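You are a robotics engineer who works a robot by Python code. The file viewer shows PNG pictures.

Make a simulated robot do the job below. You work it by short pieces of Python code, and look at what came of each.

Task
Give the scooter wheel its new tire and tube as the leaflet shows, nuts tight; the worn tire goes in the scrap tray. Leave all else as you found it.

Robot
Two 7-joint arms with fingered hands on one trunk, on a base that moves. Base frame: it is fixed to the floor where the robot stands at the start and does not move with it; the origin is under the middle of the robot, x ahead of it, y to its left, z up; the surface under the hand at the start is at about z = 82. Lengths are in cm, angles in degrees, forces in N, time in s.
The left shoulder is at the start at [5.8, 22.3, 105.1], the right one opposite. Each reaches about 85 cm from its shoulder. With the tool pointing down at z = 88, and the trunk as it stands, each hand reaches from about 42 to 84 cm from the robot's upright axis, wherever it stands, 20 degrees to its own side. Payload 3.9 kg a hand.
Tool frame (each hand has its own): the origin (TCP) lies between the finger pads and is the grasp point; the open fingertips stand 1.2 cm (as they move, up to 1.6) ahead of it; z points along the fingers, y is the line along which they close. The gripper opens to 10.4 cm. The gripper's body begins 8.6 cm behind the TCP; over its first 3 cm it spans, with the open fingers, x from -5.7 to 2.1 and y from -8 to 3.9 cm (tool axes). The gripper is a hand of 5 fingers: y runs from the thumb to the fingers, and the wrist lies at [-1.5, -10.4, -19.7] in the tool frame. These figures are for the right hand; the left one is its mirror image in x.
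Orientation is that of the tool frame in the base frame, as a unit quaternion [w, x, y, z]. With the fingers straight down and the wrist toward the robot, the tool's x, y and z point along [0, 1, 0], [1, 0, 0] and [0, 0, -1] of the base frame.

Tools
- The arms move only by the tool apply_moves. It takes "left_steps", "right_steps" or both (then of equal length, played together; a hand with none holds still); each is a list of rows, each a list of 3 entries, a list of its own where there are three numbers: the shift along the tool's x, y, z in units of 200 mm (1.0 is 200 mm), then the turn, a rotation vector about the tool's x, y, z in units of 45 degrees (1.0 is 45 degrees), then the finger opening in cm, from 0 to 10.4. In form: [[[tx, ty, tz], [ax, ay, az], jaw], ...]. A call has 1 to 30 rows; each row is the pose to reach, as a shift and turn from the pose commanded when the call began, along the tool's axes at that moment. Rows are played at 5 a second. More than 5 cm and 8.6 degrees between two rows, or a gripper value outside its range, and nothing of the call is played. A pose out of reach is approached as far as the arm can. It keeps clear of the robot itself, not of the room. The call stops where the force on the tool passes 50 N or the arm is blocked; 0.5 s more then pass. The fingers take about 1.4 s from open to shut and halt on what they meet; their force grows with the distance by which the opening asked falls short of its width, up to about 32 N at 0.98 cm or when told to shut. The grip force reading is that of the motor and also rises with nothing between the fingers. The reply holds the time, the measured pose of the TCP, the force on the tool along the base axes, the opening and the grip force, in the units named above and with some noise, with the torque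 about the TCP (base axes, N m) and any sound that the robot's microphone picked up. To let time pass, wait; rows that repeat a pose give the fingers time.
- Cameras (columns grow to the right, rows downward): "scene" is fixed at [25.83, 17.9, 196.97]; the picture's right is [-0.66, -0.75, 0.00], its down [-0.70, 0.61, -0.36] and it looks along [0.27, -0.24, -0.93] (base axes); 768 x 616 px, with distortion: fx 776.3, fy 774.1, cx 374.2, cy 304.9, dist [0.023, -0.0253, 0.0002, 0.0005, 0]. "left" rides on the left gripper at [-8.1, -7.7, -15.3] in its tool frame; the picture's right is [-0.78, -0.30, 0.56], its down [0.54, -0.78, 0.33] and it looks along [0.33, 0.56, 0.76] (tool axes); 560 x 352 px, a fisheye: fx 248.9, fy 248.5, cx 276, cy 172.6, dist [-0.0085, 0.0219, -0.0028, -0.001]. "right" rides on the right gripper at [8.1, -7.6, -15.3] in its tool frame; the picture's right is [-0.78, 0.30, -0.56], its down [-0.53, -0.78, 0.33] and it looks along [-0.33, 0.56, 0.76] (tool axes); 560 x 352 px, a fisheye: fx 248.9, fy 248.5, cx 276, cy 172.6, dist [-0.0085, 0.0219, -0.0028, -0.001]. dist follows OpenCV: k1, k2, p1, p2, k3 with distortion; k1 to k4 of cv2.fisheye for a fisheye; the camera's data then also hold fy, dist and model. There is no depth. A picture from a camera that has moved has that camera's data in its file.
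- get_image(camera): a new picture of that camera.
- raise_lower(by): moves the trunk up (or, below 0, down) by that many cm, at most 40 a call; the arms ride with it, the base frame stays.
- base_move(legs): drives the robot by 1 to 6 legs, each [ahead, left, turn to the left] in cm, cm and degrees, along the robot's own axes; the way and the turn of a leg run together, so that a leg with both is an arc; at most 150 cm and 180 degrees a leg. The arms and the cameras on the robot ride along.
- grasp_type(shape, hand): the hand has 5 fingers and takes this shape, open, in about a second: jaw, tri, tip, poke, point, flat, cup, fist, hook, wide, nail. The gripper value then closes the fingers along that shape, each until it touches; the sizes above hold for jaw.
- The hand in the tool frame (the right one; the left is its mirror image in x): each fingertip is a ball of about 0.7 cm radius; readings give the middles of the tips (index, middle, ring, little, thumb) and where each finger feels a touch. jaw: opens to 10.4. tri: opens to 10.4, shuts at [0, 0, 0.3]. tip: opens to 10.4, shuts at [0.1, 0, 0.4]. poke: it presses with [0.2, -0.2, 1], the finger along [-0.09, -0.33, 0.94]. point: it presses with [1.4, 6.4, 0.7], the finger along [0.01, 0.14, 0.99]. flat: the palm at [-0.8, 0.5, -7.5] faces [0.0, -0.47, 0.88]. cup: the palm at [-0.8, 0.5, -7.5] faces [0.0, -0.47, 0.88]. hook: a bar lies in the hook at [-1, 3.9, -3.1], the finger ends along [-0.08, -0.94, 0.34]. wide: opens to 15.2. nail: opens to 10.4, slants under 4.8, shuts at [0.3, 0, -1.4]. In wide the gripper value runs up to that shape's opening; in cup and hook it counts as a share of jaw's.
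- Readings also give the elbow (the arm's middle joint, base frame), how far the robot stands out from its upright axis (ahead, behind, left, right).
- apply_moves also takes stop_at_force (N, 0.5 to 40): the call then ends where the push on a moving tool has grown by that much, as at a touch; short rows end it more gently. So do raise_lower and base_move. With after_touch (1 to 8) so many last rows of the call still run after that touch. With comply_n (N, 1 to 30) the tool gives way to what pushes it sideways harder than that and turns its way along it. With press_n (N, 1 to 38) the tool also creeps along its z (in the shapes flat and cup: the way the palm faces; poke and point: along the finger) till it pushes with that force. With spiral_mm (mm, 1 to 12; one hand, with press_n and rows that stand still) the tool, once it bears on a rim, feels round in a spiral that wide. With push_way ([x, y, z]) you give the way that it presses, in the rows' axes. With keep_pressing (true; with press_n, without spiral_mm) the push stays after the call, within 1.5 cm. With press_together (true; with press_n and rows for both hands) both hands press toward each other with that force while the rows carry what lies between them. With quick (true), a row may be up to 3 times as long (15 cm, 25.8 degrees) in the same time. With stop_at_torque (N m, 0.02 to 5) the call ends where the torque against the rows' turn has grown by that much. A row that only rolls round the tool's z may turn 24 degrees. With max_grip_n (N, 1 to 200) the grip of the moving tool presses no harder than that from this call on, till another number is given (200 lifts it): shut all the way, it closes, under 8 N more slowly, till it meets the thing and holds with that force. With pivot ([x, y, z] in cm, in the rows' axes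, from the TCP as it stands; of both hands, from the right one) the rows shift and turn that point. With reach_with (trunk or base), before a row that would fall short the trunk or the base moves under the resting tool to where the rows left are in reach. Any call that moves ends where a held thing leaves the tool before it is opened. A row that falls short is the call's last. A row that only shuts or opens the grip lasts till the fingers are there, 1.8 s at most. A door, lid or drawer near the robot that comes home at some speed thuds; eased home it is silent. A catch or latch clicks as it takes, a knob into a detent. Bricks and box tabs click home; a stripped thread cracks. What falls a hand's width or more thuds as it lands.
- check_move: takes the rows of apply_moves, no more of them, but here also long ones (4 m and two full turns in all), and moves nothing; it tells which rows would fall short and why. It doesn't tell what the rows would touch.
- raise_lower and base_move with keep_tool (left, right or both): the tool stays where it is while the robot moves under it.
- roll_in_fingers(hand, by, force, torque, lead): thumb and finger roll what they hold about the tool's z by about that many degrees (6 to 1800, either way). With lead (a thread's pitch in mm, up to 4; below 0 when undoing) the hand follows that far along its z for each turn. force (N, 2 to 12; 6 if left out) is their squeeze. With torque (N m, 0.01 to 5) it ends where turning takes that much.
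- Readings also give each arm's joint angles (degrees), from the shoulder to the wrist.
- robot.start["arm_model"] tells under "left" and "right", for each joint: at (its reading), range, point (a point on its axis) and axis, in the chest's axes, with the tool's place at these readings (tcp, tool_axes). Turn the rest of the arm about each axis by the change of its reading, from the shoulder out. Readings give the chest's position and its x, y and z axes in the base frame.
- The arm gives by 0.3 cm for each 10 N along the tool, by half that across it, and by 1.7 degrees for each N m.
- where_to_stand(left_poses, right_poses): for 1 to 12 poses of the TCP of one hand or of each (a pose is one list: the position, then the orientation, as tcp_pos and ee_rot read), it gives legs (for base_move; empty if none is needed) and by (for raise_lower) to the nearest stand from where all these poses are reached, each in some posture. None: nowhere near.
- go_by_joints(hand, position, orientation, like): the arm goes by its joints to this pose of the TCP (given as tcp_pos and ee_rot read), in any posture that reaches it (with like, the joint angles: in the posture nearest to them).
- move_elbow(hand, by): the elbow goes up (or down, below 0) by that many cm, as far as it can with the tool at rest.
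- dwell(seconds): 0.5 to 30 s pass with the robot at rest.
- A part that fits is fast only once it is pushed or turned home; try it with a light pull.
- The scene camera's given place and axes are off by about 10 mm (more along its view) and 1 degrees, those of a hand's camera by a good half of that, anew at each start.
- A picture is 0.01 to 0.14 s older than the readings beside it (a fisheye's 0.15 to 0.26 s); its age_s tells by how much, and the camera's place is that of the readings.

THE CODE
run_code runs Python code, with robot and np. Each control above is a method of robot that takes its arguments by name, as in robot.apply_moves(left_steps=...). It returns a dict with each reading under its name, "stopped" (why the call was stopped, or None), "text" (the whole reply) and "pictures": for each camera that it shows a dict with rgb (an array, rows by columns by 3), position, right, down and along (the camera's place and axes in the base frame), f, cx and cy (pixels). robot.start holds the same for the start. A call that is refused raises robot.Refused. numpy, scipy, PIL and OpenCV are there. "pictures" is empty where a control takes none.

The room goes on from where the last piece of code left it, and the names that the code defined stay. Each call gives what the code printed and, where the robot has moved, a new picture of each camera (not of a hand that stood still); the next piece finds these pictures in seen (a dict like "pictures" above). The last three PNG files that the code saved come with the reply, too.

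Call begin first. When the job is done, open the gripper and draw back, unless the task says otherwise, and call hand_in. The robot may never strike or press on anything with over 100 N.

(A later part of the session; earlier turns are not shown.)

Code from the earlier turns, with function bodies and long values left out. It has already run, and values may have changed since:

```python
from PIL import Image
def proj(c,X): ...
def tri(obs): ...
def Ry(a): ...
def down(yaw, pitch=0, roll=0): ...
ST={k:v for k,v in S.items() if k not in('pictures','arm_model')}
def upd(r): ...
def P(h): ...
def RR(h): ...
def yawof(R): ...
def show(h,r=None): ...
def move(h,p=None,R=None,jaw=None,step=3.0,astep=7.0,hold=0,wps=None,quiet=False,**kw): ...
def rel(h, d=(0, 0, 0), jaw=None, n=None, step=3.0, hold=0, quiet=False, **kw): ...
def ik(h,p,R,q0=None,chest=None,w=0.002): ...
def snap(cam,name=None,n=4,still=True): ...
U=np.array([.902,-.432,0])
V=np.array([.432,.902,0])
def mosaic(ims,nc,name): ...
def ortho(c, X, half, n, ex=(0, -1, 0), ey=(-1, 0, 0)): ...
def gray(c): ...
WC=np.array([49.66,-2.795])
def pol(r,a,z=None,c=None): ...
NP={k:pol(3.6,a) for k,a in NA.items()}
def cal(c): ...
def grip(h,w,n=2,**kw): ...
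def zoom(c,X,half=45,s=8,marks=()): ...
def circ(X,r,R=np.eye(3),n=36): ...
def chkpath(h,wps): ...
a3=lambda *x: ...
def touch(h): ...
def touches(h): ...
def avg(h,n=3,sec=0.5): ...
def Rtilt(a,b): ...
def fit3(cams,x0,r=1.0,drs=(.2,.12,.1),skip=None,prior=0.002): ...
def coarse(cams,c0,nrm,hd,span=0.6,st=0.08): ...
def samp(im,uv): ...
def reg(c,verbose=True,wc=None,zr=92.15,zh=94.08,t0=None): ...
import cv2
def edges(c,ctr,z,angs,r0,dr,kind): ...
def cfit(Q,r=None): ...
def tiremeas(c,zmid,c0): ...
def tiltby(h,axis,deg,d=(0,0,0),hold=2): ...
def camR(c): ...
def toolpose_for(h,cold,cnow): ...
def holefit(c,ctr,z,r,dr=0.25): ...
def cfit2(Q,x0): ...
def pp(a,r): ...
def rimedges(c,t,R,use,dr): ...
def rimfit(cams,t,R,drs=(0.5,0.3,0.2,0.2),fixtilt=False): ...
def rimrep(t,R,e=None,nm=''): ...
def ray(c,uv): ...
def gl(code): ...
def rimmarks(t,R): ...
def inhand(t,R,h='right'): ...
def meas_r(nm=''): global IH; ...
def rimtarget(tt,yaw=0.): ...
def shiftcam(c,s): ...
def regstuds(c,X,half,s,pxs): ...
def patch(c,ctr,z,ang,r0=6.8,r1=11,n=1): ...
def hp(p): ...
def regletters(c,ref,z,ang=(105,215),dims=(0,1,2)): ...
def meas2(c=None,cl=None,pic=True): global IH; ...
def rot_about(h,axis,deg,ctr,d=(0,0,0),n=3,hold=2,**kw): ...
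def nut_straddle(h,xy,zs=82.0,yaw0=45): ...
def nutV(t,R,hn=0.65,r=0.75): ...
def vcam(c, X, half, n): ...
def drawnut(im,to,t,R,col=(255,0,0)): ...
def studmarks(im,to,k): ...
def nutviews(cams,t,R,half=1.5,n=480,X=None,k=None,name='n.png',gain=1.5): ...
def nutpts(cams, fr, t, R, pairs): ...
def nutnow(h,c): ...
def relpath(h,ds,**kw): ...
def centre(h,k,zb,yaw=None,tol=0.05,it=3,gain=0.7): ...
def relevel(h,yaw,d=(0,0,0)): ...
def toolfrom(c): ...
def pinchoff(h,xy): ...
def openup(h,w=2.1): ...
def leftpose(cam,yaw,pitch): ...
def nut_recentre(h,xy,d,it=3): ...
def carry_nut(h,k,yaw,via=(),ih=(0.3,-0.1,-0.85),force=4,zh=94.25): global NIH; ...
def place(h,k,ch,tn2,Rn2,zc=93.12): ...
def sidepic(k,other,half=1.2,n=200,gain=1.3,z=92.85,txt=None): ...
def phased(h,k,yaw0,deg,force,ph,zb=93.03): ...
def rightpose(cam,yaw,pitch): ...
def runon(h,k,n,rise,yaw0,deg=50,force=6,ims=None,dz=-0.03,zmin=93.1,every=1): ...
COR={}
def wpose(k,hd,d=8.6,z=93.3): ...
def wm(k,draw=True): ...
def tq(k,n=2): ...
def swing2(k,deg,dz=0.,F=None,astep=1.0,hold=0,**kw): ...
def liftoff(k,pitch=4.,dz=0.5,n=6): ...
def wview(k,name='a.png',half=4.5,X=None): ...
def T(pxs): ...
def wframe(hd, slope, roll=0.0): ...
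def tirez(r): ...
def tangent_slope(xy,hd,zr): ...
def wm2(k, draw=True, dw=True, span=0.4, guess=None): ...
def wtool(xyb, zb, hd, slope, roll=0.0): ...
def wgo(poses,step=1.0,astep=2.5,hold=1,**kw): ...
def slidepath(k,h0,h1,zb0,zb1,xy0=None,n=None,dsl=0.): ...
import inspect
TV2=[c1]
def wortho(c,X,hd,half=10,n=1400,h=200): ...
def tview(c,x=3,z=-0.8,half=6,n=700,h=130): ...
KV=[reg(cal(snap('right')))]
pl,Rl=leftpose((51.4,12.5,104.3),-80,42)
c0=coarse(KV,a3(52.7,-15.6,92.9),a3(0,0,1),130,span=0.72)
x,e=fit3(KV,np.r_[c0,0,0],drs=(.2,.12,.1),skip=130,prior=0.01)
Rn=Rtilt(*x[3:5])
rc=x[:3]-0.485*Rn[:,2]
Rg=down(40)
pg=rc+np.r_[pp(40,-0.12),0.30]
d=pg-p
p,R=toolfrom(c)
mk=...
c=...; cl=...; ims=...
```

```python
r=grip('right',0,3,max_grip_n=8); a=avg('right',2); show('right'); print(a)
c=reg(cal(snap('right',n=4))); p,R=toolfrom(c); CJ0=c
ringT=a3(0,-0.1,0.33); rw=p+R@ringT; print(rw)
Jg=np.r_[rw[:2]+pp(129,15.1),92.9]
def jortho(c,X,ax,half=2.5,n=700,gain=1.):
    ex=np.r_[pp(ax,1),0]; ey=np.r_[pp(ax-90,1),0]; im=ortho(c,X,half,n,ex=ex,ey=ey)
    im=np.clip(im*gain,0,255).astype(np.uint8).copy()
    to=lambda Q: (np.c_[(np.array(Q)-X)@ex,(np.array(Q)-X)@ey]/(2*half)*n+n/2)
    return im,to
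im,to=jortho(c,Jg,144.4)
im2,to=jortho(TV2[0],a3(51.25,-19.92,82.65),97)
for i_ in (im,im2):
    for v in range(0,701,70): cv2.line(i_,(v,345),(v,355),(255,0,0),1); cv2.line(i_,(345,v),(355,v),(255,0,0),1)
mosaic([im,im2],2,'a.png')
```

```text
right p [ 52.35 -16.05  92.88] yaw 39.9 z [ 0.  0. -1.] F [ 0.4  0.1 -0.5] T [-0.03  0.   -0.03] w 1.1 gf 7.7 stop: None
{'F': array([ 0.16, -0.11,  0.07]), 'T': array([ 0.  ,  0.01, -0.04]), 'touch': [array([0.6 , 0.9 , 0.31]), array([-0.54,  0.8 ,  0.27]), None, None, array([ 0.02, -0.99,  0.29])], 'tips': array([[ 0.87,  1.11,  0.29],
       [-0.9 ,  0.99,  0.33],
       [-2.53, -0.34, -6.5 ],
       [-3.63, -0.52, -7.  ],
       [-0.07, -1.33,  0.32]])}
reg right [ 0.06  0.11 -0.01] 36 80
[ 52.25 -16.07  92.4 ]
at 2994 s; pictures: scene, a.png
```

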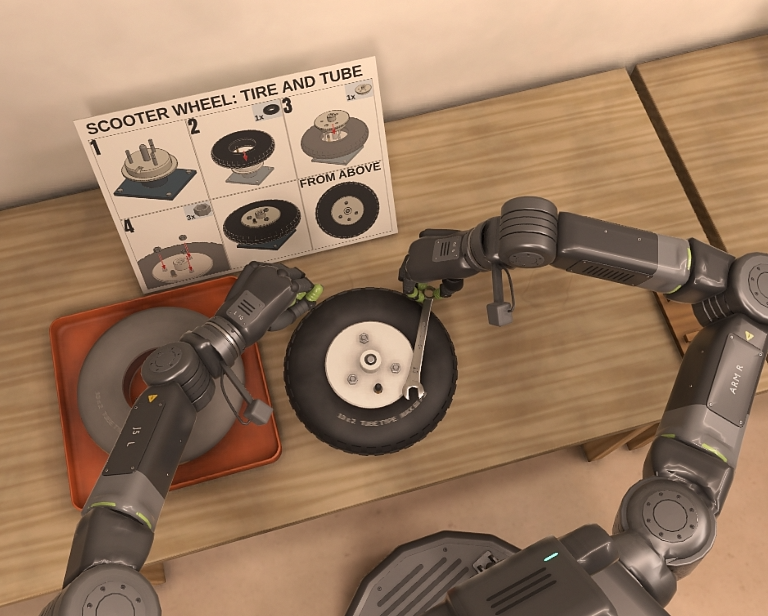

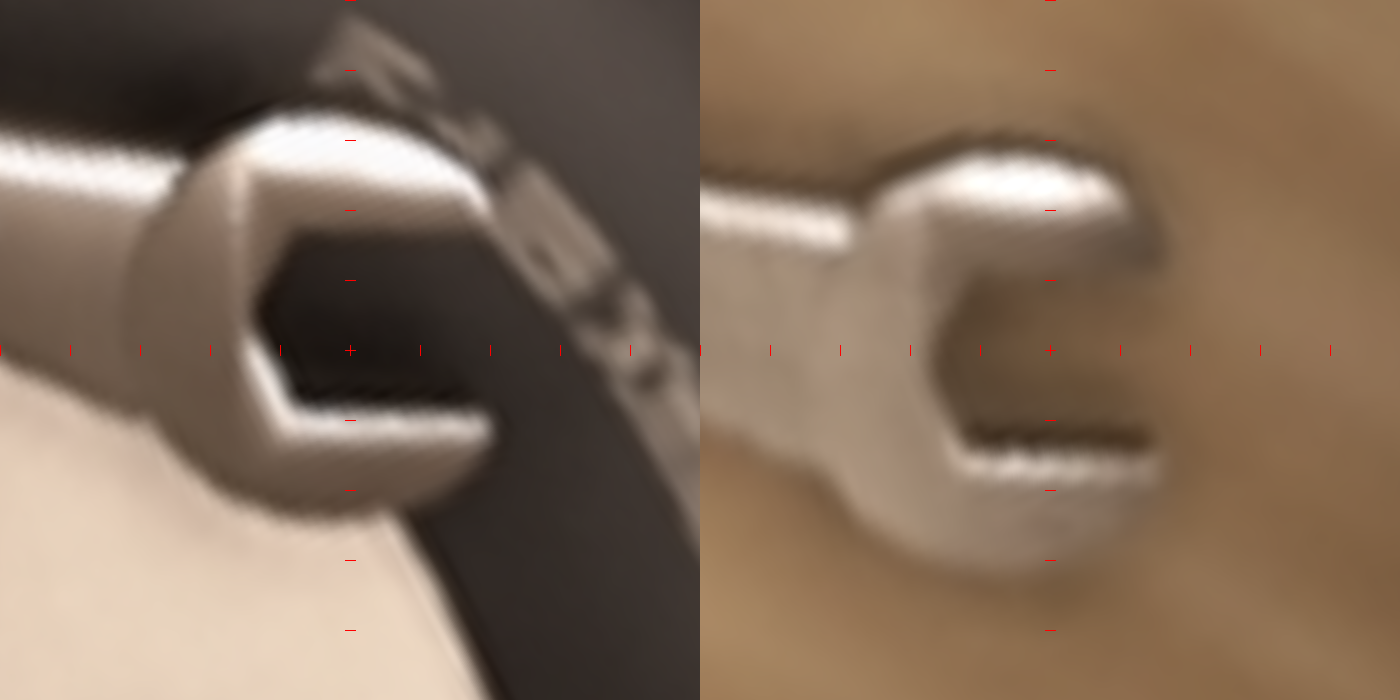

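```python
J0=Jg+np.r_[pp(144.4,-0.035)+pp(234.4,0.155),0]
JS=dict(T=R.T@(J0-p),ax=144.9-(yawof(R)+90)); print(JS)
JM=np.array([(1.03,.69),(-.39,.69),(-.75,0),(-.39,-.69),(1.03,-.69)]+[(-.15+1.42*np.cos(t),1.42*np.sin(t)) for t in np.radians(np.arange(-35,-326,-12))]+[(1.03,.69)])
def jpts(J,ax,z=None): return np.c_[J[:2]+JM[:,:1]*pp(ax,1)+JM[:,1:]*pp(ax+90,1),np.full(len(JM),J[2] if z is None else z)]
def jpred(c):
    p,R=toolfrom(c); return p+R@JS['T'],yawof(R)+90+JS['ax']
def poly(im,px,col): cv2.polylines(im,[np.round(np.array(px)*16).astype(np.int32)],False,col,1,cv2.LINE_AA,4)
def j2(cr,cl,half=2.6,n=360,X=None):
    J,ax=jpred(cr); out=[]
    for c_ in (cr,cl):
        im,to,frm=vcam(c_,J if X is None else X,half,n); poly(im,to(jpts(J,ax)),(0,255,0)); out.append(im)
    return out
ims=j2(c,reg(cal(snap('left',n=2)),False))
r=rel('right',(0,0,1.2),n=2,hold=1)
for i in range(3):
    upd(robot.dwell(seconds=0.5 if i==0 else 1.5)); print(ST['time'],ST['right_mean force'],ST['right_wrist_torque'],ST['right_gripper_width'],touches('right'))
    ims+=j2(reg(cal(snap('right',n=1)),False),reg(cal(snap('left',n=1)),False))
mosaic([ims[i] for i in (0,2,4,6,1,3,5,7)],4,'a.png')
```

```text
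{'T': array([15.03, -0.03, -0.15]), 'ax': 15.107138587167753}
right p [ 52.29 -16.09  94.05] yaw 39.9 z [ 0.  0. -1.] F [ 0.1 -0.5 -0.5] T [ 0.    0.03 -0.01] w 1.03 gf 7.2 stop: None
2995.7 [0.05, -0.04, -0.49] [-0.02, -0.03, -0.04] 1.03 [array([0.61, 0.94, 0.27]), array([-0.51,  0.83,  0.36]), None, None, array([ 0.02, -1.01,  0.25])]
2997.4 [0.01, 0.19, -0.47] [0.0, -0.04, 0.02] 1.04 [array([0.56, 0.95, 0.28]), array([-0.53,  0.85,  0.4 ]), None, None, array([-0.06, -1.07,  0.22])]
2998.9 [-0.13, 0.27, -0.59] [0.03, 0.0, 0.0] 1.08 [array([0.59, 0.98, 0.33]), array([-0.53,  0.78,  0.38]), None, None, array([-0.02, -0.94,  0.4 ])]
at 2999 s; pictures: scene, right, a.png
```

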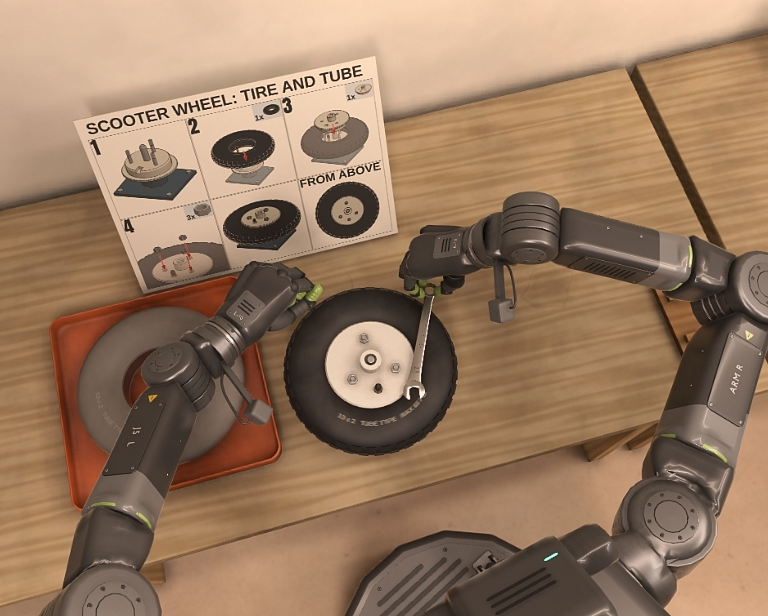

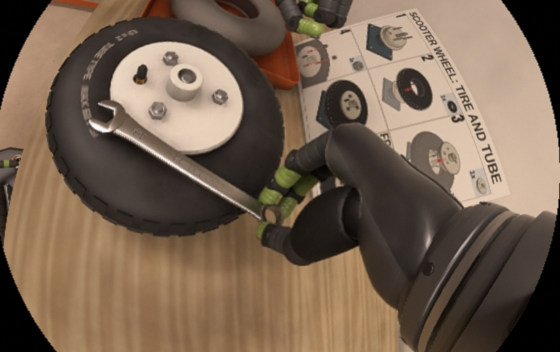

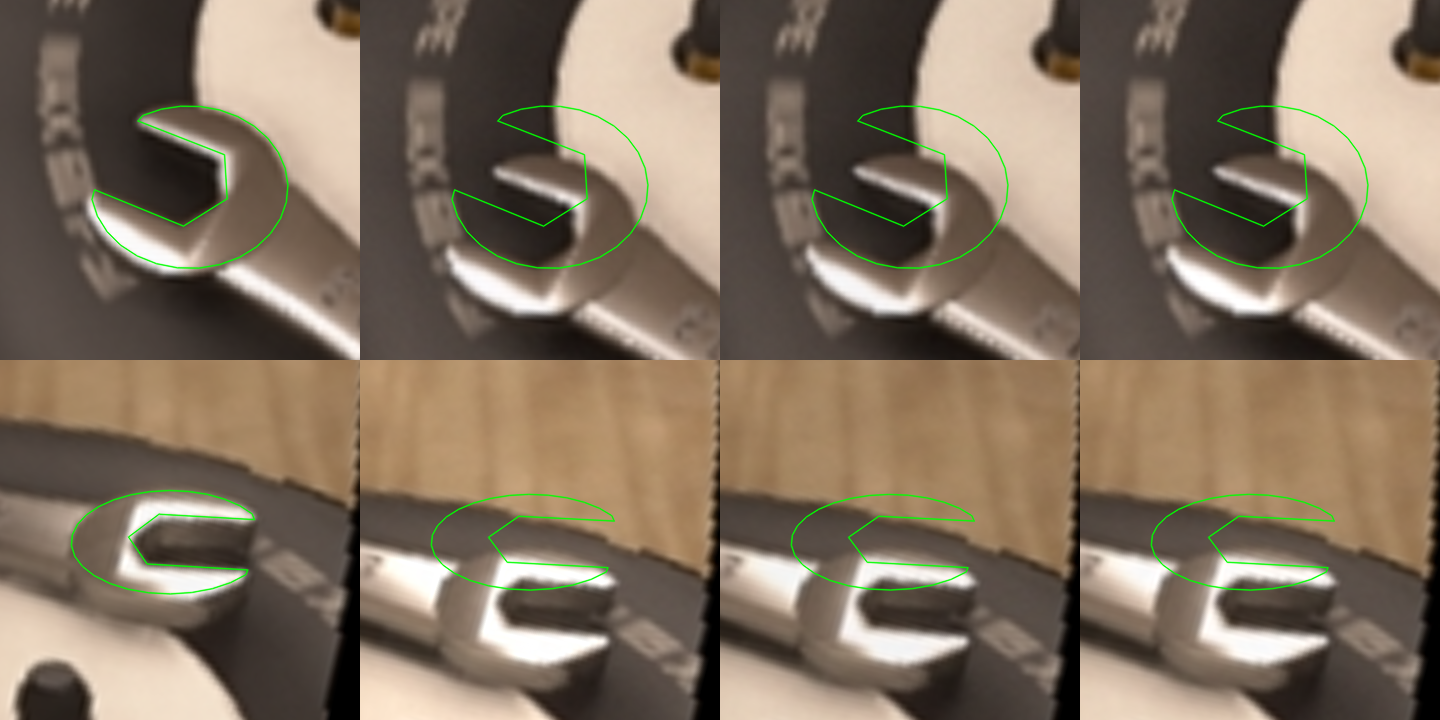

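```python
r=rel('right',(0,0,-0.85),n=2,hold=1)
cs=cal(snap('scene',n=1))
LT,e=tri([(KV[1],(420,70)),(cs,(375,56.5))]); LB,e2=tri([(KV[1],(243,194)),(cs,(397,234))]); print(LT,e,LB,e2,LT[:2]@U[:2],LB[:2]@U[:2],LT[:2]@V[:2],LB[:2]@V[:2])
ZT=93.02  # TCP height for a level wrench on the rim
def jpose(J,ax,z=None):
    R=down(ax-90-JS['ax']); p=np.r_[J[:2],0]-R@JS['T']; p[2]=ZT if z is None else z; return p,R
q=np.array(ST['right_joint angles']); print(q)
for k,axs in (('A',(206,176,146,116,86,56,46)),('C',(178,148,107,77,47)),('B',(238,208,178,158))):
    for ax in axs:
        p,R=jpose(NP[k],ax); q_,e=ik('right',p,R,q); print(k,ax,p.round(1),'u %.1f'%(p[:2]@U[:2]),q_.round(0),round(e,2))
```

```text
right p [ 52.3  -16.07  93.16] yaw 39.9 z [ 0.  0. -1.] F [-0.5 -0.5 -0.5] T [ 0.    0.   -0.02] w 1.06 gf 7.9 stop: None
[ 79.93 -29.11 108.28] [0.08, 0.08] [ 66.31 -22.68  82.16] [0.08, 0.08] 84.66994873461012 69.61071060769385 8.267217914384778 8.187682958033191
[ 85.1  70.5 -61.7 115.   90.1 -69.2   3.9]
A 206 [67.7 -1.5 93. ] u 61.7 [ 96.  14. -60.  34. 101. -98. -77.] 0.01
A 176 [67.2 -9.2 93. ] u 64.6 [ 91.  35. -62.  63.  99. -82. -45.] 0.0
A 146 [ 62.9 -15.7  93. ] u 63.5 [ 88.  54. -64.  89.  89. -71.  -8.] 0.0
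A 116 [ 55.9 -19.1  93. ] u 58.6 [ 86.  68. -63. 114.  71. -75.  34.] 0.0
A 86 [ 48.1 -18.5  93. ] u 51.4 [ 86.  69. -62. 133.  61. -98.  76.] 0.0
A 56 [ 41.7 -14.2  93. ] u 43.7 [ 117.   53.  -94.  141.   78. -114.  131.] 0.0
A 46 [ 40.1 -12.1  93. ] u 41.4 [ 123.   45. -100.  140.   88. -114.  149.] 0.0
C 178 [61.2 -9.3 93. ] u 59.2 [ 88.  44. -61.  81. 101. -80. -37.] 0.0
C 148 [ 57.1 -15.9  93. ] u 58.3 [ 86.  63. -63. 103.  91. -70.  -4.] 0.0
C 107 [ 47.3 -19.9  93. ] u 51.3 [ 84.  80. -61. 132.  70. -79.  51.] 0.0
C 77 [ 39.8 -18.2  93. ] u 43.7 [  82.   68.  -52.  143.   70. -114.   91.] 2.08
C 47 [ 34.1 -12.9  93. ] u 36.3 [ 127.   43. -100.  143.  100. -114.  154.] 2.83
B 238 [60.4 11.  93. ] u 49.7 [  96.   -1.  -62.   36.  103. -107.  -89.] 0.01
B 208 [64.1  4.1 93. ] u 56.0 [ 93.  16. -62.  52. 103. -93. -65.] 0.0
B 178 [63.8 -3.6 93. ] u 59.1 [ 90.  35. -63.  75.  98. -78. -35.] 0.0
B 158 [61.4 -8.3 93. ] u 59.0 [ 89.  47. -65.  91.  91. -72. -11.] 0.0
at 3000 s; pictures: scene, right
```

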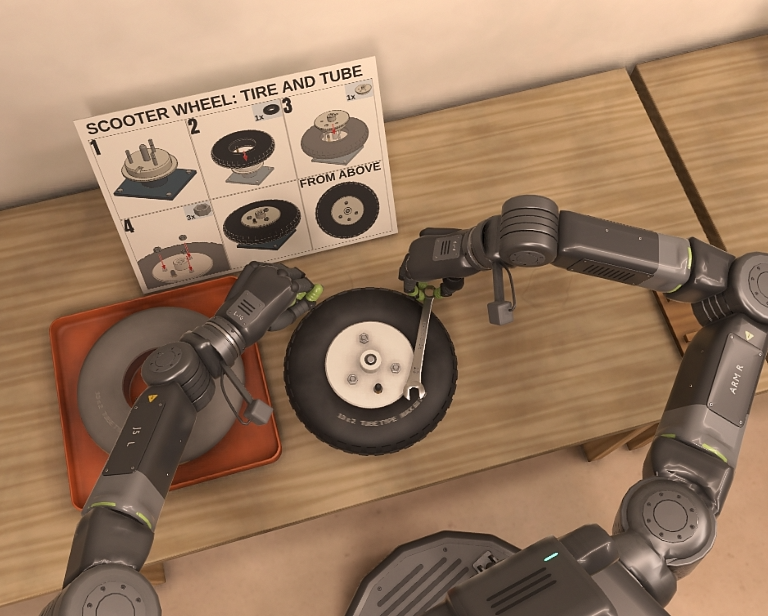

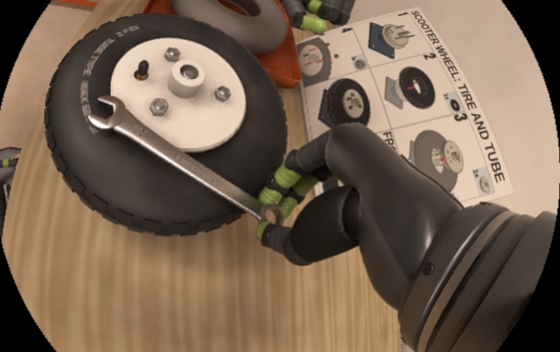

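```python
JS['sh']=np.zeros(3)
def jgo(poses,step=0.8,astep=3,hold=1,z=None,**kw):
    wps=[]
    for J,ax in poses:
        p,R=jpose(J,ax,z); wps.append((p-JS['sh']*[1,1,0],R))
    r=move('right',wps=wps,step=step,astep=astep,hold=hold,**kw); return r
def jfit(c,J,ax,z=92.9,span=0.5,pivot=None):
    # fit of the jaw's inner outline and outer arc in the plane z
    g=gray(c); seg=JM[:-1]; pts=[];nr=[]
    for i in range(len(JM)-1):
        a_,b_=JM[i],JM[i+1]; L=np.linalg.norm(b_-a_); m=max(1,int(L/.15))
        for t in (np.arange(m)+.5)/m: pts.append(a_+(b_-a_)*t); nr.append(np.array([(b_-a_)[1],-(b_-a_)[0]])/L)
    pts=np.array(pts);nr=np.array(nr); best=(-1,)
    def sc(Jx,a):
        Rm=np.c_[pp(a,1),pp(a+90,1)]; Q=Jx+pts@Rm.T; N=nr@Rm.T
        f=lambda q: samp(g,proj(c,np.c_[q,np.full(len(q),z)]))
        return np.clip(np.abs(f(Q+N*.06)-f(Q-N*.06)),0,25).mean()
    for s_,st in ((span,.1),(.1,.025)):
        J1=J[:2] if best[0]<0 else best[1]
        for da in np.arange(-s_*.6,s_*.6+1e-6,st):
            for db in np.arange(-s_,s_+1e-6,st):
                Jx=J1+pp(ax-15,da)+pp(ax+75,db); a=ax+np.degrees(((Jx-J[:2])@pp(ax+75,1))/15.1)
                v=sc(Jx,a)
                if v>best[0]: best=(v,Jx,a)
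    return np.r_[best[1],z],best[2],best[0]
def jlook(k=None,left=True,name='a.png',upd_=True,half=2.6,span=0.5):
    upd(robot.dwell(seconds=0.5)); cr=reg(cal(snap('right',n=3)),False); p,R=toolfrom(cr); JS['sh']=p-P('right'); JS['c']=cr
    Jp,axp=jpred(cr); J,ax,s=jfit(cr,Jp,axp,span=span); JS['J'],JS['A']=J,ax
    print('jaw',J,'ax %.1f'%ax,'score %.1f'%s,'vs pred (tool)',R.T@(J-Jp),'sh',JS['sh'],'w',ST['right_gripper_width'],'F',R.T@np.array(ST['right_mean force']))
    if upd_: JS['T']=R.T@(J-p); JS['ax']=ax-(yawof(R)+90); JS['ax']=(JS['ax']+180)%360-180
    X=J if k is None else (J+np.r_[NP[k][:2],92.9])/2
    im,to=jortho(cr,X,ax,half,500); poly(im,to(jpts(J,ax)),(0,255,0)); ims=[jortho(cr,X,ax,half,500)[0],im]
    if k:
        d=NP[k][:2]-J[:2]; print('nut ahead %.2f left %.2f, angle off %.1f'%(d@pp(ax,1),d@pp(ax+90,1),(COR[k]-ax+30)%60-30))
        H=np.array([pol(.75,COR[k]+60*i,92.9,NP[k][:2]) for i in range(7)]); poly(im,to(H),(255,0,0))
    if left:
        cl=reg(cal(snap('left',n=2)),False); im,to,frm=vcam(cl,X,half,500); poly(im,to(jpts(J,ax)),(0,255,0)); ims.append(im)
    if name: mosaic(ims,3,name)
    return ims
JS['sh']=toolfrom(CJ0)[0]-a3(52.35,-16.05,92.88)
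path=[(WC[:2]+pp(a_,6.0),145) for a_ in (218,235,250,265,280,295,308)]+[(NP['A'][:2]-pp(146,2.6),146)]
print(path[-2:])
r=jgo(path,stop_at_force=4); print(touches('right'))
jlook('A',span=0.8);
```

```text
[(array([53.35, -7.52]), 145), (array([55.15, -5.79]), 146)]
right p [ 65.01 -17.16  92.92] yaw 41.0 z [ 0. -0. -1.] F [-0.3  0.6  0.6] T [ 0.01 -0.01  0.01] w 0.96 gf 8.2 stop: None
[array([0.58, 0.78, 0.41]), array([-0.48,  0.63,  0.36]), None, None, array([-0.06, -1.12,  0.19])]
jaw [54.52 -6.34 92.9 ] ax 149.0 score 20.9 vs pred (tool) [-0.04 -0.77  0.13] sh [-0.04  0.04  0.01] w 0.96 F [ 0.11 -0.18  0.18]
nut ahead 2.34 left -0.92, angle off -3.0
at 3007 s; pictures: scene, right, a.png
```

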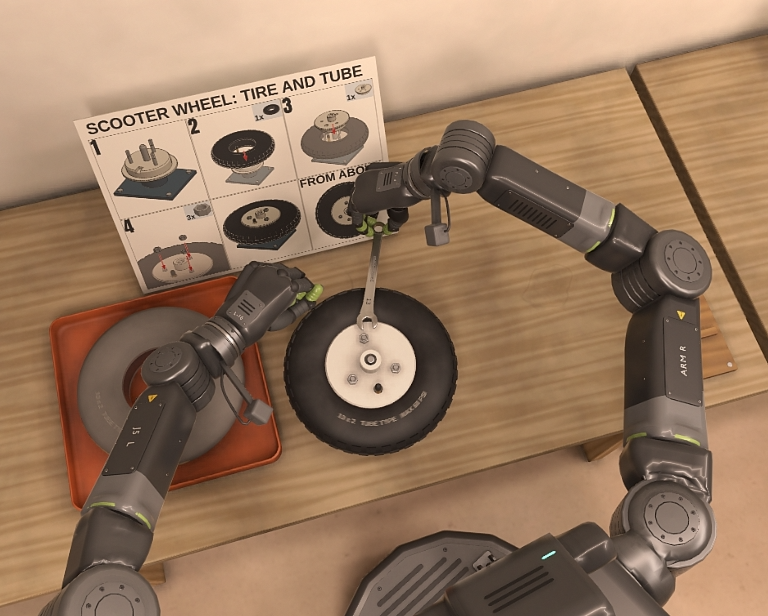

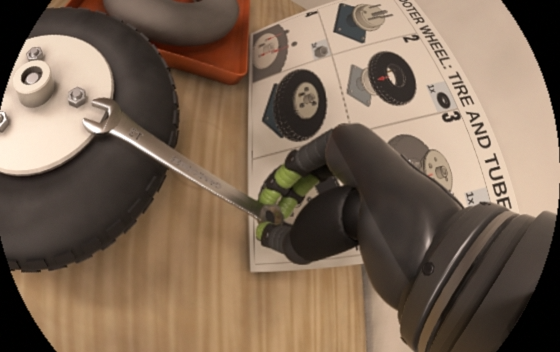

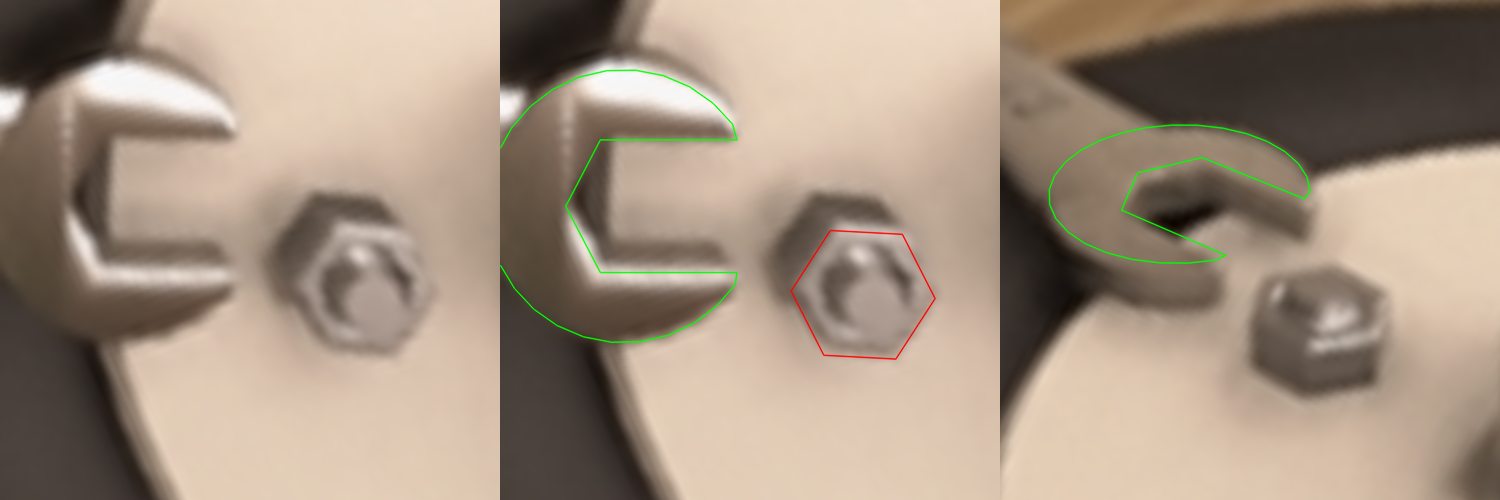

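```python
def jstep(k,back,axt=None,lat=0.,gain=1.,**kw):
    # move so that the measured jaw comes to 'back' cm behind the nut, on its axis
    J,ax=JS['J'],JS['A']
    if axt is None: axt=ax+(COR[k]-ax+30)%60-30
    Jt=NP[k][:2]-pp(axt,back)+pp(axt+90,lat)
    ring0=J[:2]-pp(ax-15.1,15.1); ring1=Jt-pp(axt-15.1,15.1); d=(ring1-ring0)*gain; da=(axt-ax)*gain
    n=max(2,int(np.ceil(max(np.linalg.norm(d)/.3,abs(da)/1.5))))
    r=rot_about('right',(0,0,1),da,P('right')+RR('right')@ringT,d=np.r_[d,0],n=n,hold=1,**kw)
    if r['stopped']: print('STOP',r['stopped'])
    return r
jstep('A',2.3,stop_at_force=3.5); jlook('A',name=None,left=False)
jstep('A',1.8,stop_at_force=3.5); jlook('A');
```

```text
jaw [54.78 -5.72 92.9 ] ax 146.7 score 20.6 vs pred (tool) [ 0.01 -0.15  0.04] sh [-0.12  0.08 -0.11] w 0.96 F [ 0.12 -0.04  0.27]
nut ahead 2.26 left -0.17, angle off -0.7
jaw [54.72 -5.16 92.9 ] ax 144.7 score 20.8 vs pred (tool) [ 0.06  0.27 -0.07] sh [ 0.04  0.1  -0.07] w 1.04 F [ 0.31 -0.08  0.55]
nut ahead 1.89 left 0.33, angle off 1.3
at 3010 s; pictures: scene, right, a.png
```

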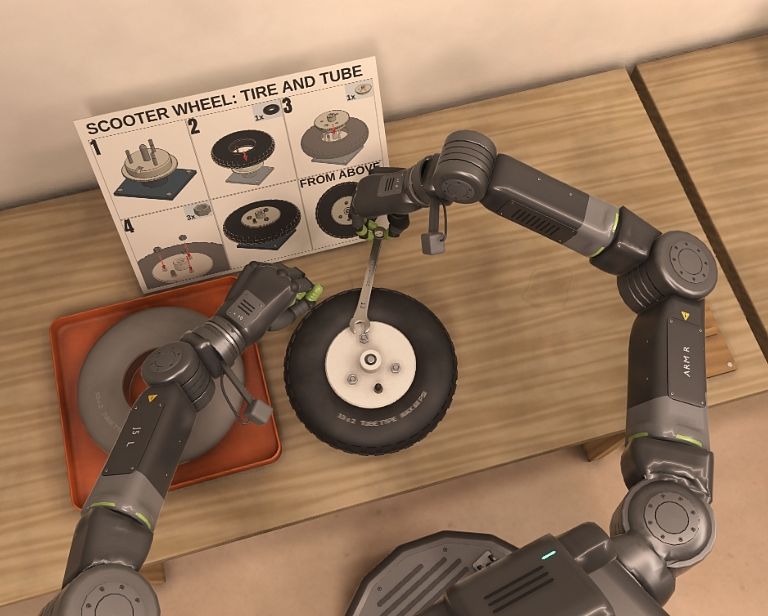

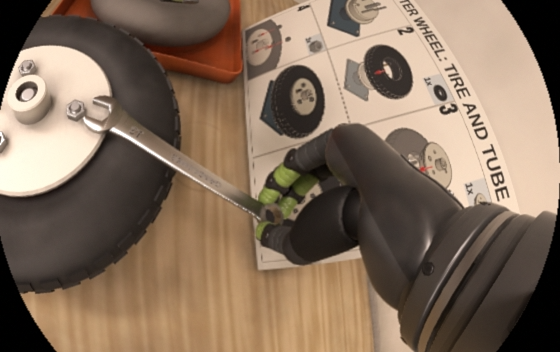

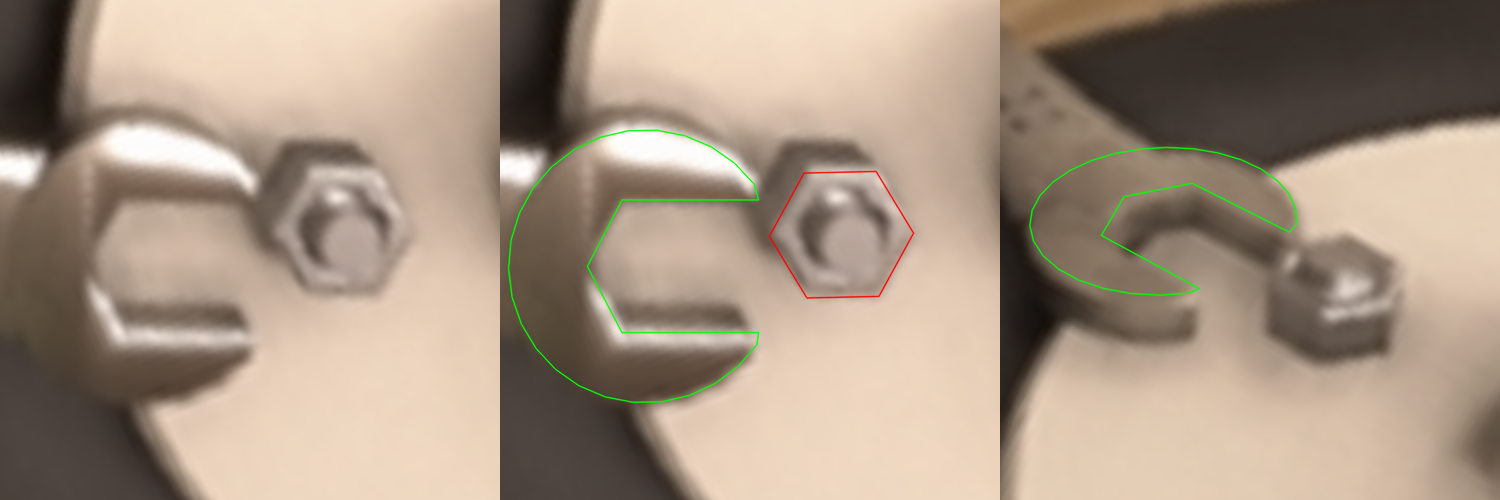

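```python
def jerr(k):
    d=NP[k][:2]-JS['J'][:2]; return d@pp(JS['A'],1),d@pp(JS['A']+90,1),(COR[k]-JS['A']+30)%60-30
def engage(k,backs=(1.6,1.3,0.9,0.45,0.1),fmax=2.0):
    for b in backs:
        for it in range(3):
            r=jstep(k,b,stop_at_force=3.5); jlook(k,name=None,left=False); e=jerr(k); Ft=RR('right').T@np.array(ST['right_mean force'])
            if r['stopped'] or Ft[0]<-fmax or ST['right_gripper_width']<0.75: return False
            if b<1.5 or abs(e[1])<0.13: break
        if e[0]>b+0.35: return False
    return True
ok=engage('A'); print(ok,touches('right')); jlook('A');
```

```text
jaw [54.58 -5.07 92.9 ] ax 145.1 score 20.6 vs pred (tool) [-0.03  0.2  -0.01] sh [-0.09  0.09 -0.15] w 1.04 F [-2.09  0.37  0.41]
nut ahead 1.73 left 0.31, angle off 0.9
False [array([0.65, 0.86, 0.32]), array([-0.52,  0.81,  0.47]), None, None, array([-0.04, -1.07,  0.31])]
jaw [54.59 -5.02 92.9 ] ax 145.0 score 20.6 vs pred (tool) [-0.01  0.05  0.02] sh [-0.09  0.1  -0.13] w 1.19 F [-1.74 -0.    0.21]
nut ahead 1.70 left 0.36, angle off 1.0
at 3011 s; pictures: scene, a.png
```

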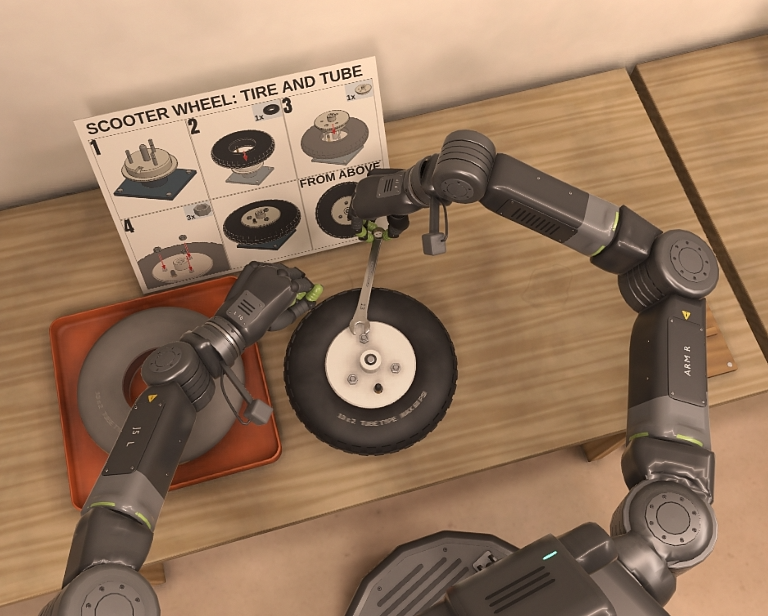

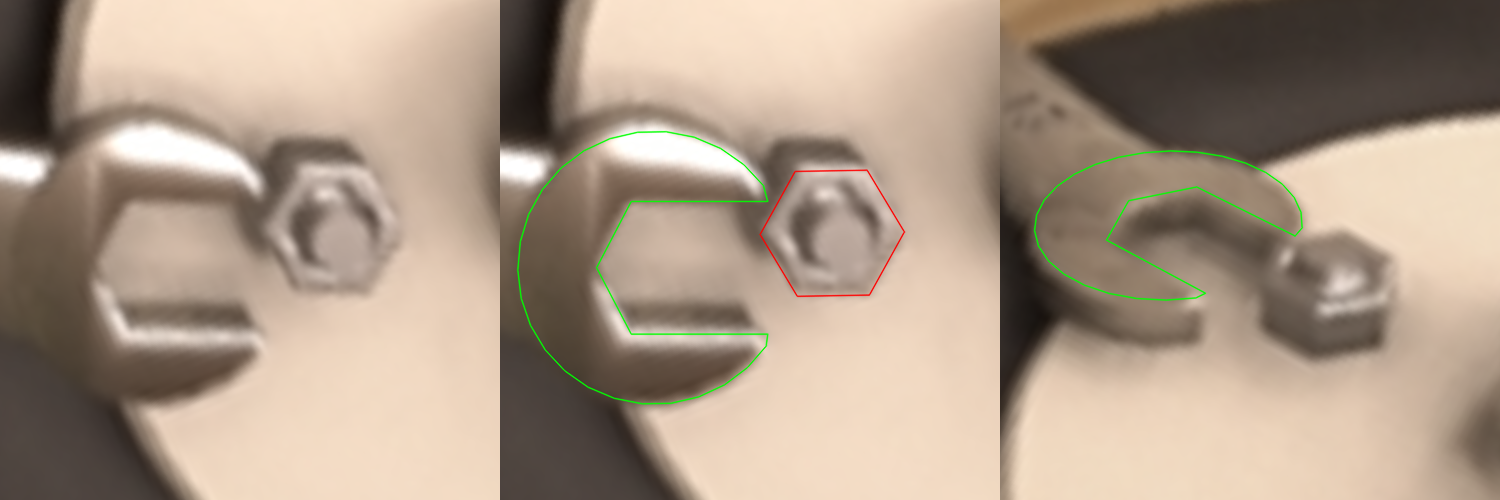

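```python
def jyaw(deg,d=(0,0)):
    return rot_about('right',(0,0,1),deg,P('right')+RR('right')@ringT,d=np.r_[d,0],n=2,hold=1,stop_at_force=3.5)
def jcentre(k,tol=0.09,it=5):
    for i in range(it):
        e=jerr(k)
        if abs(e[1])<tol: return True
        jyaw(np.degrees(e[1]/14.6)*1.0); jlook(k,name=None,left=False)
    return abs(jerr(k)[1])<tol
def jfwd(k,d):
    r=rel('right',np.r_[pp(JS['A'],d),0],step=.2,hold=1,quiet=True,stop_at_force=3.5); jlook(k,name=None,left=False)
    return (RR('right').T@np.array(ST['right_mean force']))[0],r['stopped']
jfwd('A',-0.3); print(jcentre('A'))
for i in range(8):
    e=jerr('A')
    if e[0]<0.2: break
    f,s=jfwd('A',min(0.3 if e[0]>1.0 else 0.45,e[0]-0.1))
    if f<-1.5 or s: print('blocked'); break
    if jerr('A')[0]>1.35: jcentre('A')
jlook('A');
```

```text
jaw [54.8  -5.17 92.9 ] ax 145.1 score 20.3 vs pred (tool) [-0.06 -0.05  0.06] sh [-0.11 -0.   -0.14] w 1.02 F [ 0.17 -0.44  0.39]
nut ahead 1.96 left 0.35, angle off 0.9
jaw [54.83 -5.14 92.9 ] ax 145.0 score 20.2 vs pred (tool) [0.05 0.4  0.06] sh [-0.17  0.19 -0.12] w 1.02 F [ 0.06 -0.13  0.34]
nut ahead 1.97 left 0.40, angle off 1.0
jaw [54.21 -5.64 92.9 ] ax 147.9 score 22.0 vs pred (tool) [ 0.04 -0.33  0.02] sh [-0.18  0.18 -0.12] w 0.94 F [-0.09  0.34  0.54]
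nut ahead 1.73 left -0.45, angle off -1.9
jaw [54.23 -5.71 92.9 ] ax 148.1 score 22.1 vs pred (tool) [-0.01 -0.5  -0.02] sh [-0.01  0.15 -0.07] w 1.03 F [ 0.17 -0.22  0.89]
nut ahead 1.78 left -0.51, angle off -2.1
jaw [54.88 -4.83 92.9 ] ax 144.1 score 15.4 vs pred (tool) [ 0.22  0.51 -0.04] sh [ 0.06  0.09 -0.24] w 0.99 F [ 0.    0.24 -0.13]
nut ahead 1.81 left 0.71, angle off 1.9
jaw [54.81 -4.98 92.9 ] ax 144.5 score 15.5 vs pred (tool) [-0.07  0.58 -0.09] sh [ 0.03  0.08 -0.25] w 0.71 F [0.11 0.34 0.54]
nut ahead 1.86 left 0.53, angle off 1.5
False
jaw [54.78 -4.92 92.9 ] ax 144.1 score 19.8 vs pred (tool) [-0.16  0.07  0.01] sh [-0.08  0.11 -0.16] w 0.77 F [0.08 0.3  0.73]
nut ahead 1.79 left 0.59, angle off 1.9
jaw [54.82 -4.91 92.9 ] ax 144.3 score 19.8 vs pred (tool) [-0.05  0.57  0.12] sh [-0.11  0.14 -0.12] w 0.65 F [-2.12  0.62  0.  ]
nut ahead 1.82 left 0.61, angle off 1.7
jaw [54.74 -5.22 92.9 ] ax 145.1 score 17.6 vs pred (tool) [-0.18  0.39 -0.09] sh [-0.03 -0.04 -0.11] w 0.63 F [-2.86  0.65  0.34]
nut ahead 1.94 left 0.28, angle off 0.9
jaw [54.82 -4.85 92.9 ] ax 144.0 score 19.9 vs pred (tool) [ 0.16  0.62 -0.04] sh [-0.01 -0.03 -0.1 ] w 0.59 F [-2.52  0.95  0.65]
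nut ahead 1.78 left 0.67, angle off 2.0
jaw [54.77 -5.2  92.9 ] ax 144.9 score 17.1 vs pred (tool) [-0.31  0.41 -0.01] sh [-0.04 -0.03 -0.12] w 0.59 F [-4.04  0.65  0.81]
nut ahead 1.96 left 0.32, angle off 1.1
jaw [54.83 -4.88 92.9 ] ax 144.0 score 19.8 vs pred (tool) [0.16 0.53 0.03] sh [-0.06  0.09 -0.19] w 0.64 F [-2.73  0.93  0.31]
nut ahead 1.80 left 0.65, angle off 2.0
jaw [54.85 -4.58 92.9 ] ax 143.1 score 19.4 vs pred (tool) [0.08 0.19 0.05] sh [-0.04  0.04 -0.09] w 0.67 F [-0.6   0.69  0.62]
nut ahead 1.63 left 0.93, angle off 2.9
blocked
jaw [54.84 -4.57 92.9 ] ax 143.1 score 19.3 vs pred (tool) [0.01 0.   0.  ] sh [-0.03  0.04 -0.09] w 0.67 F [-0.59  0.76  0.2 ]
nut ahead 1.62 left 0.93, angle off 2.9
at 3030 s; pictures: scene, right, a.png
```

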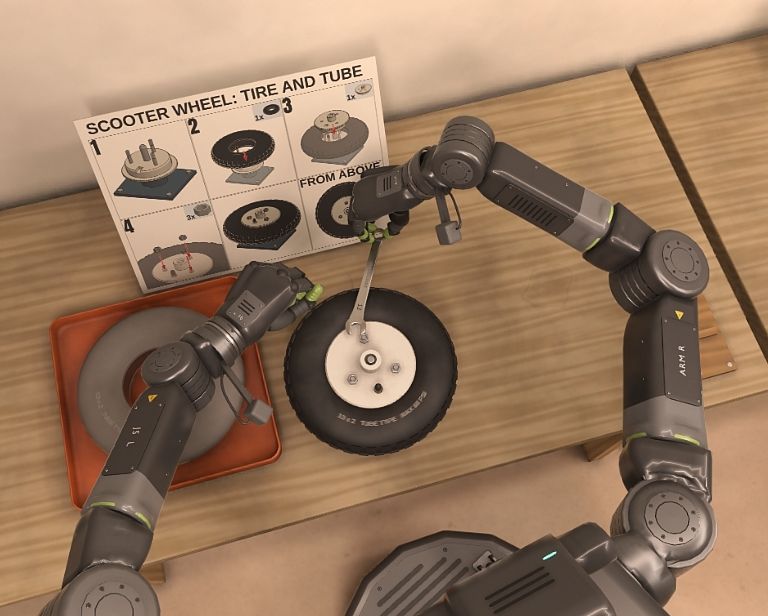

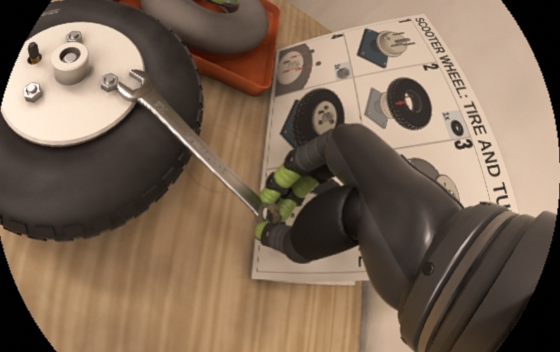

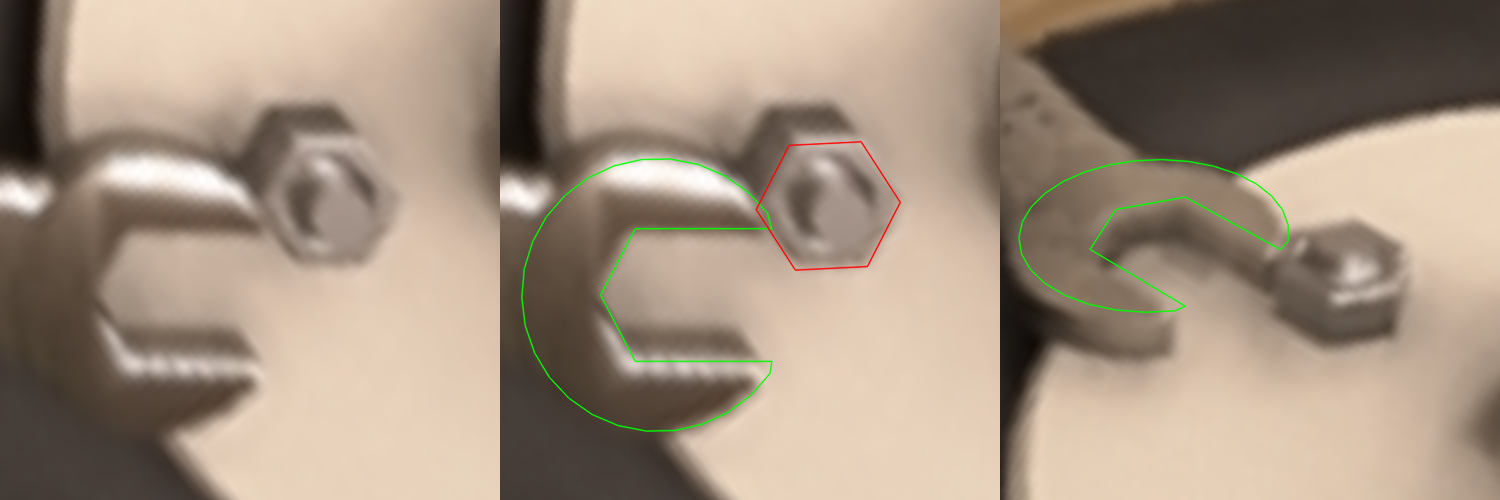

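```python
c=JS['c']; p,R=toolfrom(c); cl=reg(cal(snap('left',n=3)),False)
print(JS['T'],JS['ax'],yawof(R),P('right'),ST['right_fingertips'],touches('right'),ST['right_gripper_force'])
p0,R0_=toolfrom(CJ0)
mosaic([zoom(CJ0,p0+R0_@ringT,35,7),zoom(c,p+R@ringT,35,7),zoom(cl,p+R@ringT,25,10)],3,'a.png')
```

```text
[14.9   2.97  0.02] 3.723871134237413 49.40415277883583 [ 64.25 -16.57  93.09] [[0.85, 1.24, 0.35], [-0.96, 0.84, 0.42], [-2.52, -0.38, -6.55], [-3.63, -0.52, -7.0], [0.12, -1.33, 0.31]] [array([0.96, 0.91, 0.4 ]), array([-0.44,  0.7 ,  0.38]), None, None, array([ 0.07, -1.09,  0.29])] 7.9
at 3030 s; pictures: a.png
```

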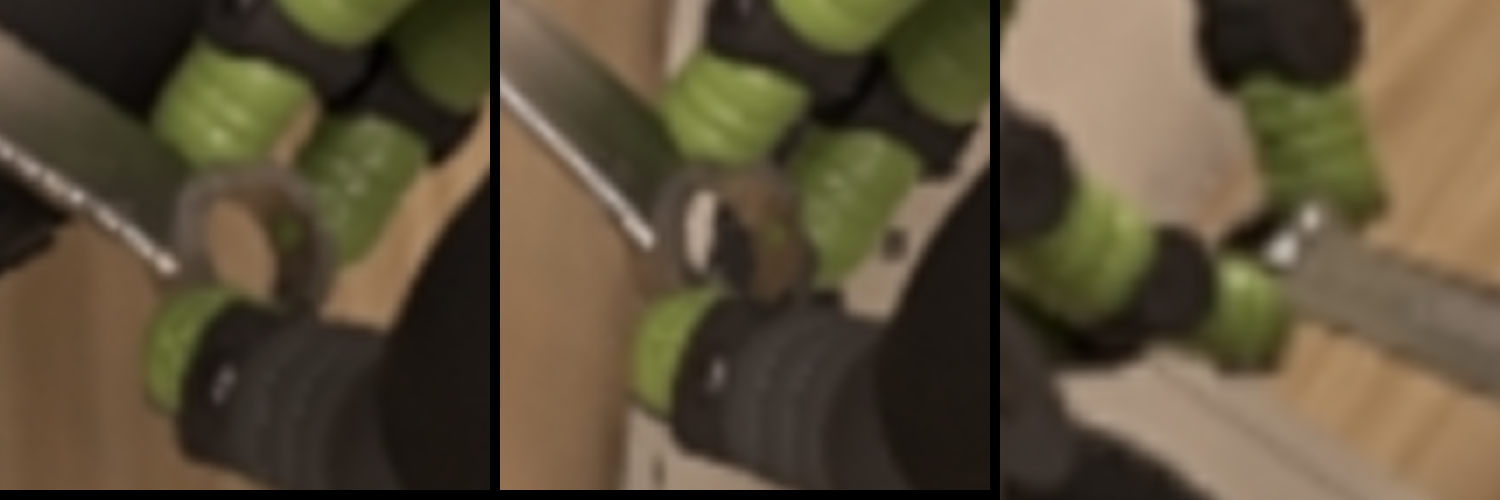

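```python
r=rot_about('right',(0,0,1),-7,P('right')+RR('right')@ringT,d=np.r_[pp(131,-0.15),0],n=7,hold=1,stop_at_force=3.5); jlook('A',name=None,left=False,span=2.0)
def dither(net=(0,0),amp=0.45,n=2):
    dv=np.r_[pp(JS['A']-15.1,1),0]; net=np.r_[net,0]; ds=[net*.5,net]
    for i in range(n): ds+=[net-dv*amp*.5,net-dv*amp,net-dv*amp,net-dv*amp*.5,net,net]
    R=RR('right'); rows=[[[float(x) for x in R.T@d/20],[0,0,0],0.0] for d in ds]
    return upd(robot.apply_moves(right_steps=rows,stop_at_force=3.5))
r=dither(pp(146,-0.7)); print(r['stopped']); jlook('A',span=1.2);print(JS['T'],JS['ax'],touches('right'))
```

```text
jaw [54.29 -3.58 92.9 ] ax 143.3 score 12.2 vs pred (tool) [ 1.54 -1.53  0.01] sh [-0.1   0.06 -0.12] w 0.63 F [-0.69  0.63  0.74]
nut ahead 0.59 left 1.39, angle off 2.7
None
jaw [54.44 -5.26 92.9 ] ax 147.2 score 12.5 vs pred (tool) [-0.7  -1.06 -0.  ] sh [ 0.02  0.11 -0.19] w 0.64 F [-0.25 -0.23  0.18]
nut ahead 1.72 left 0.01, angle off -1.2
[15.75  0.39  0.02] 14.348254090305659 [array([0.68, 0.95, 0.29]), array([-0.47,  0.67,  0.49]), None, None, array([-0.02, -0.98,  0.32])]
at 3037 s; pictures: scene, right, a.png
```

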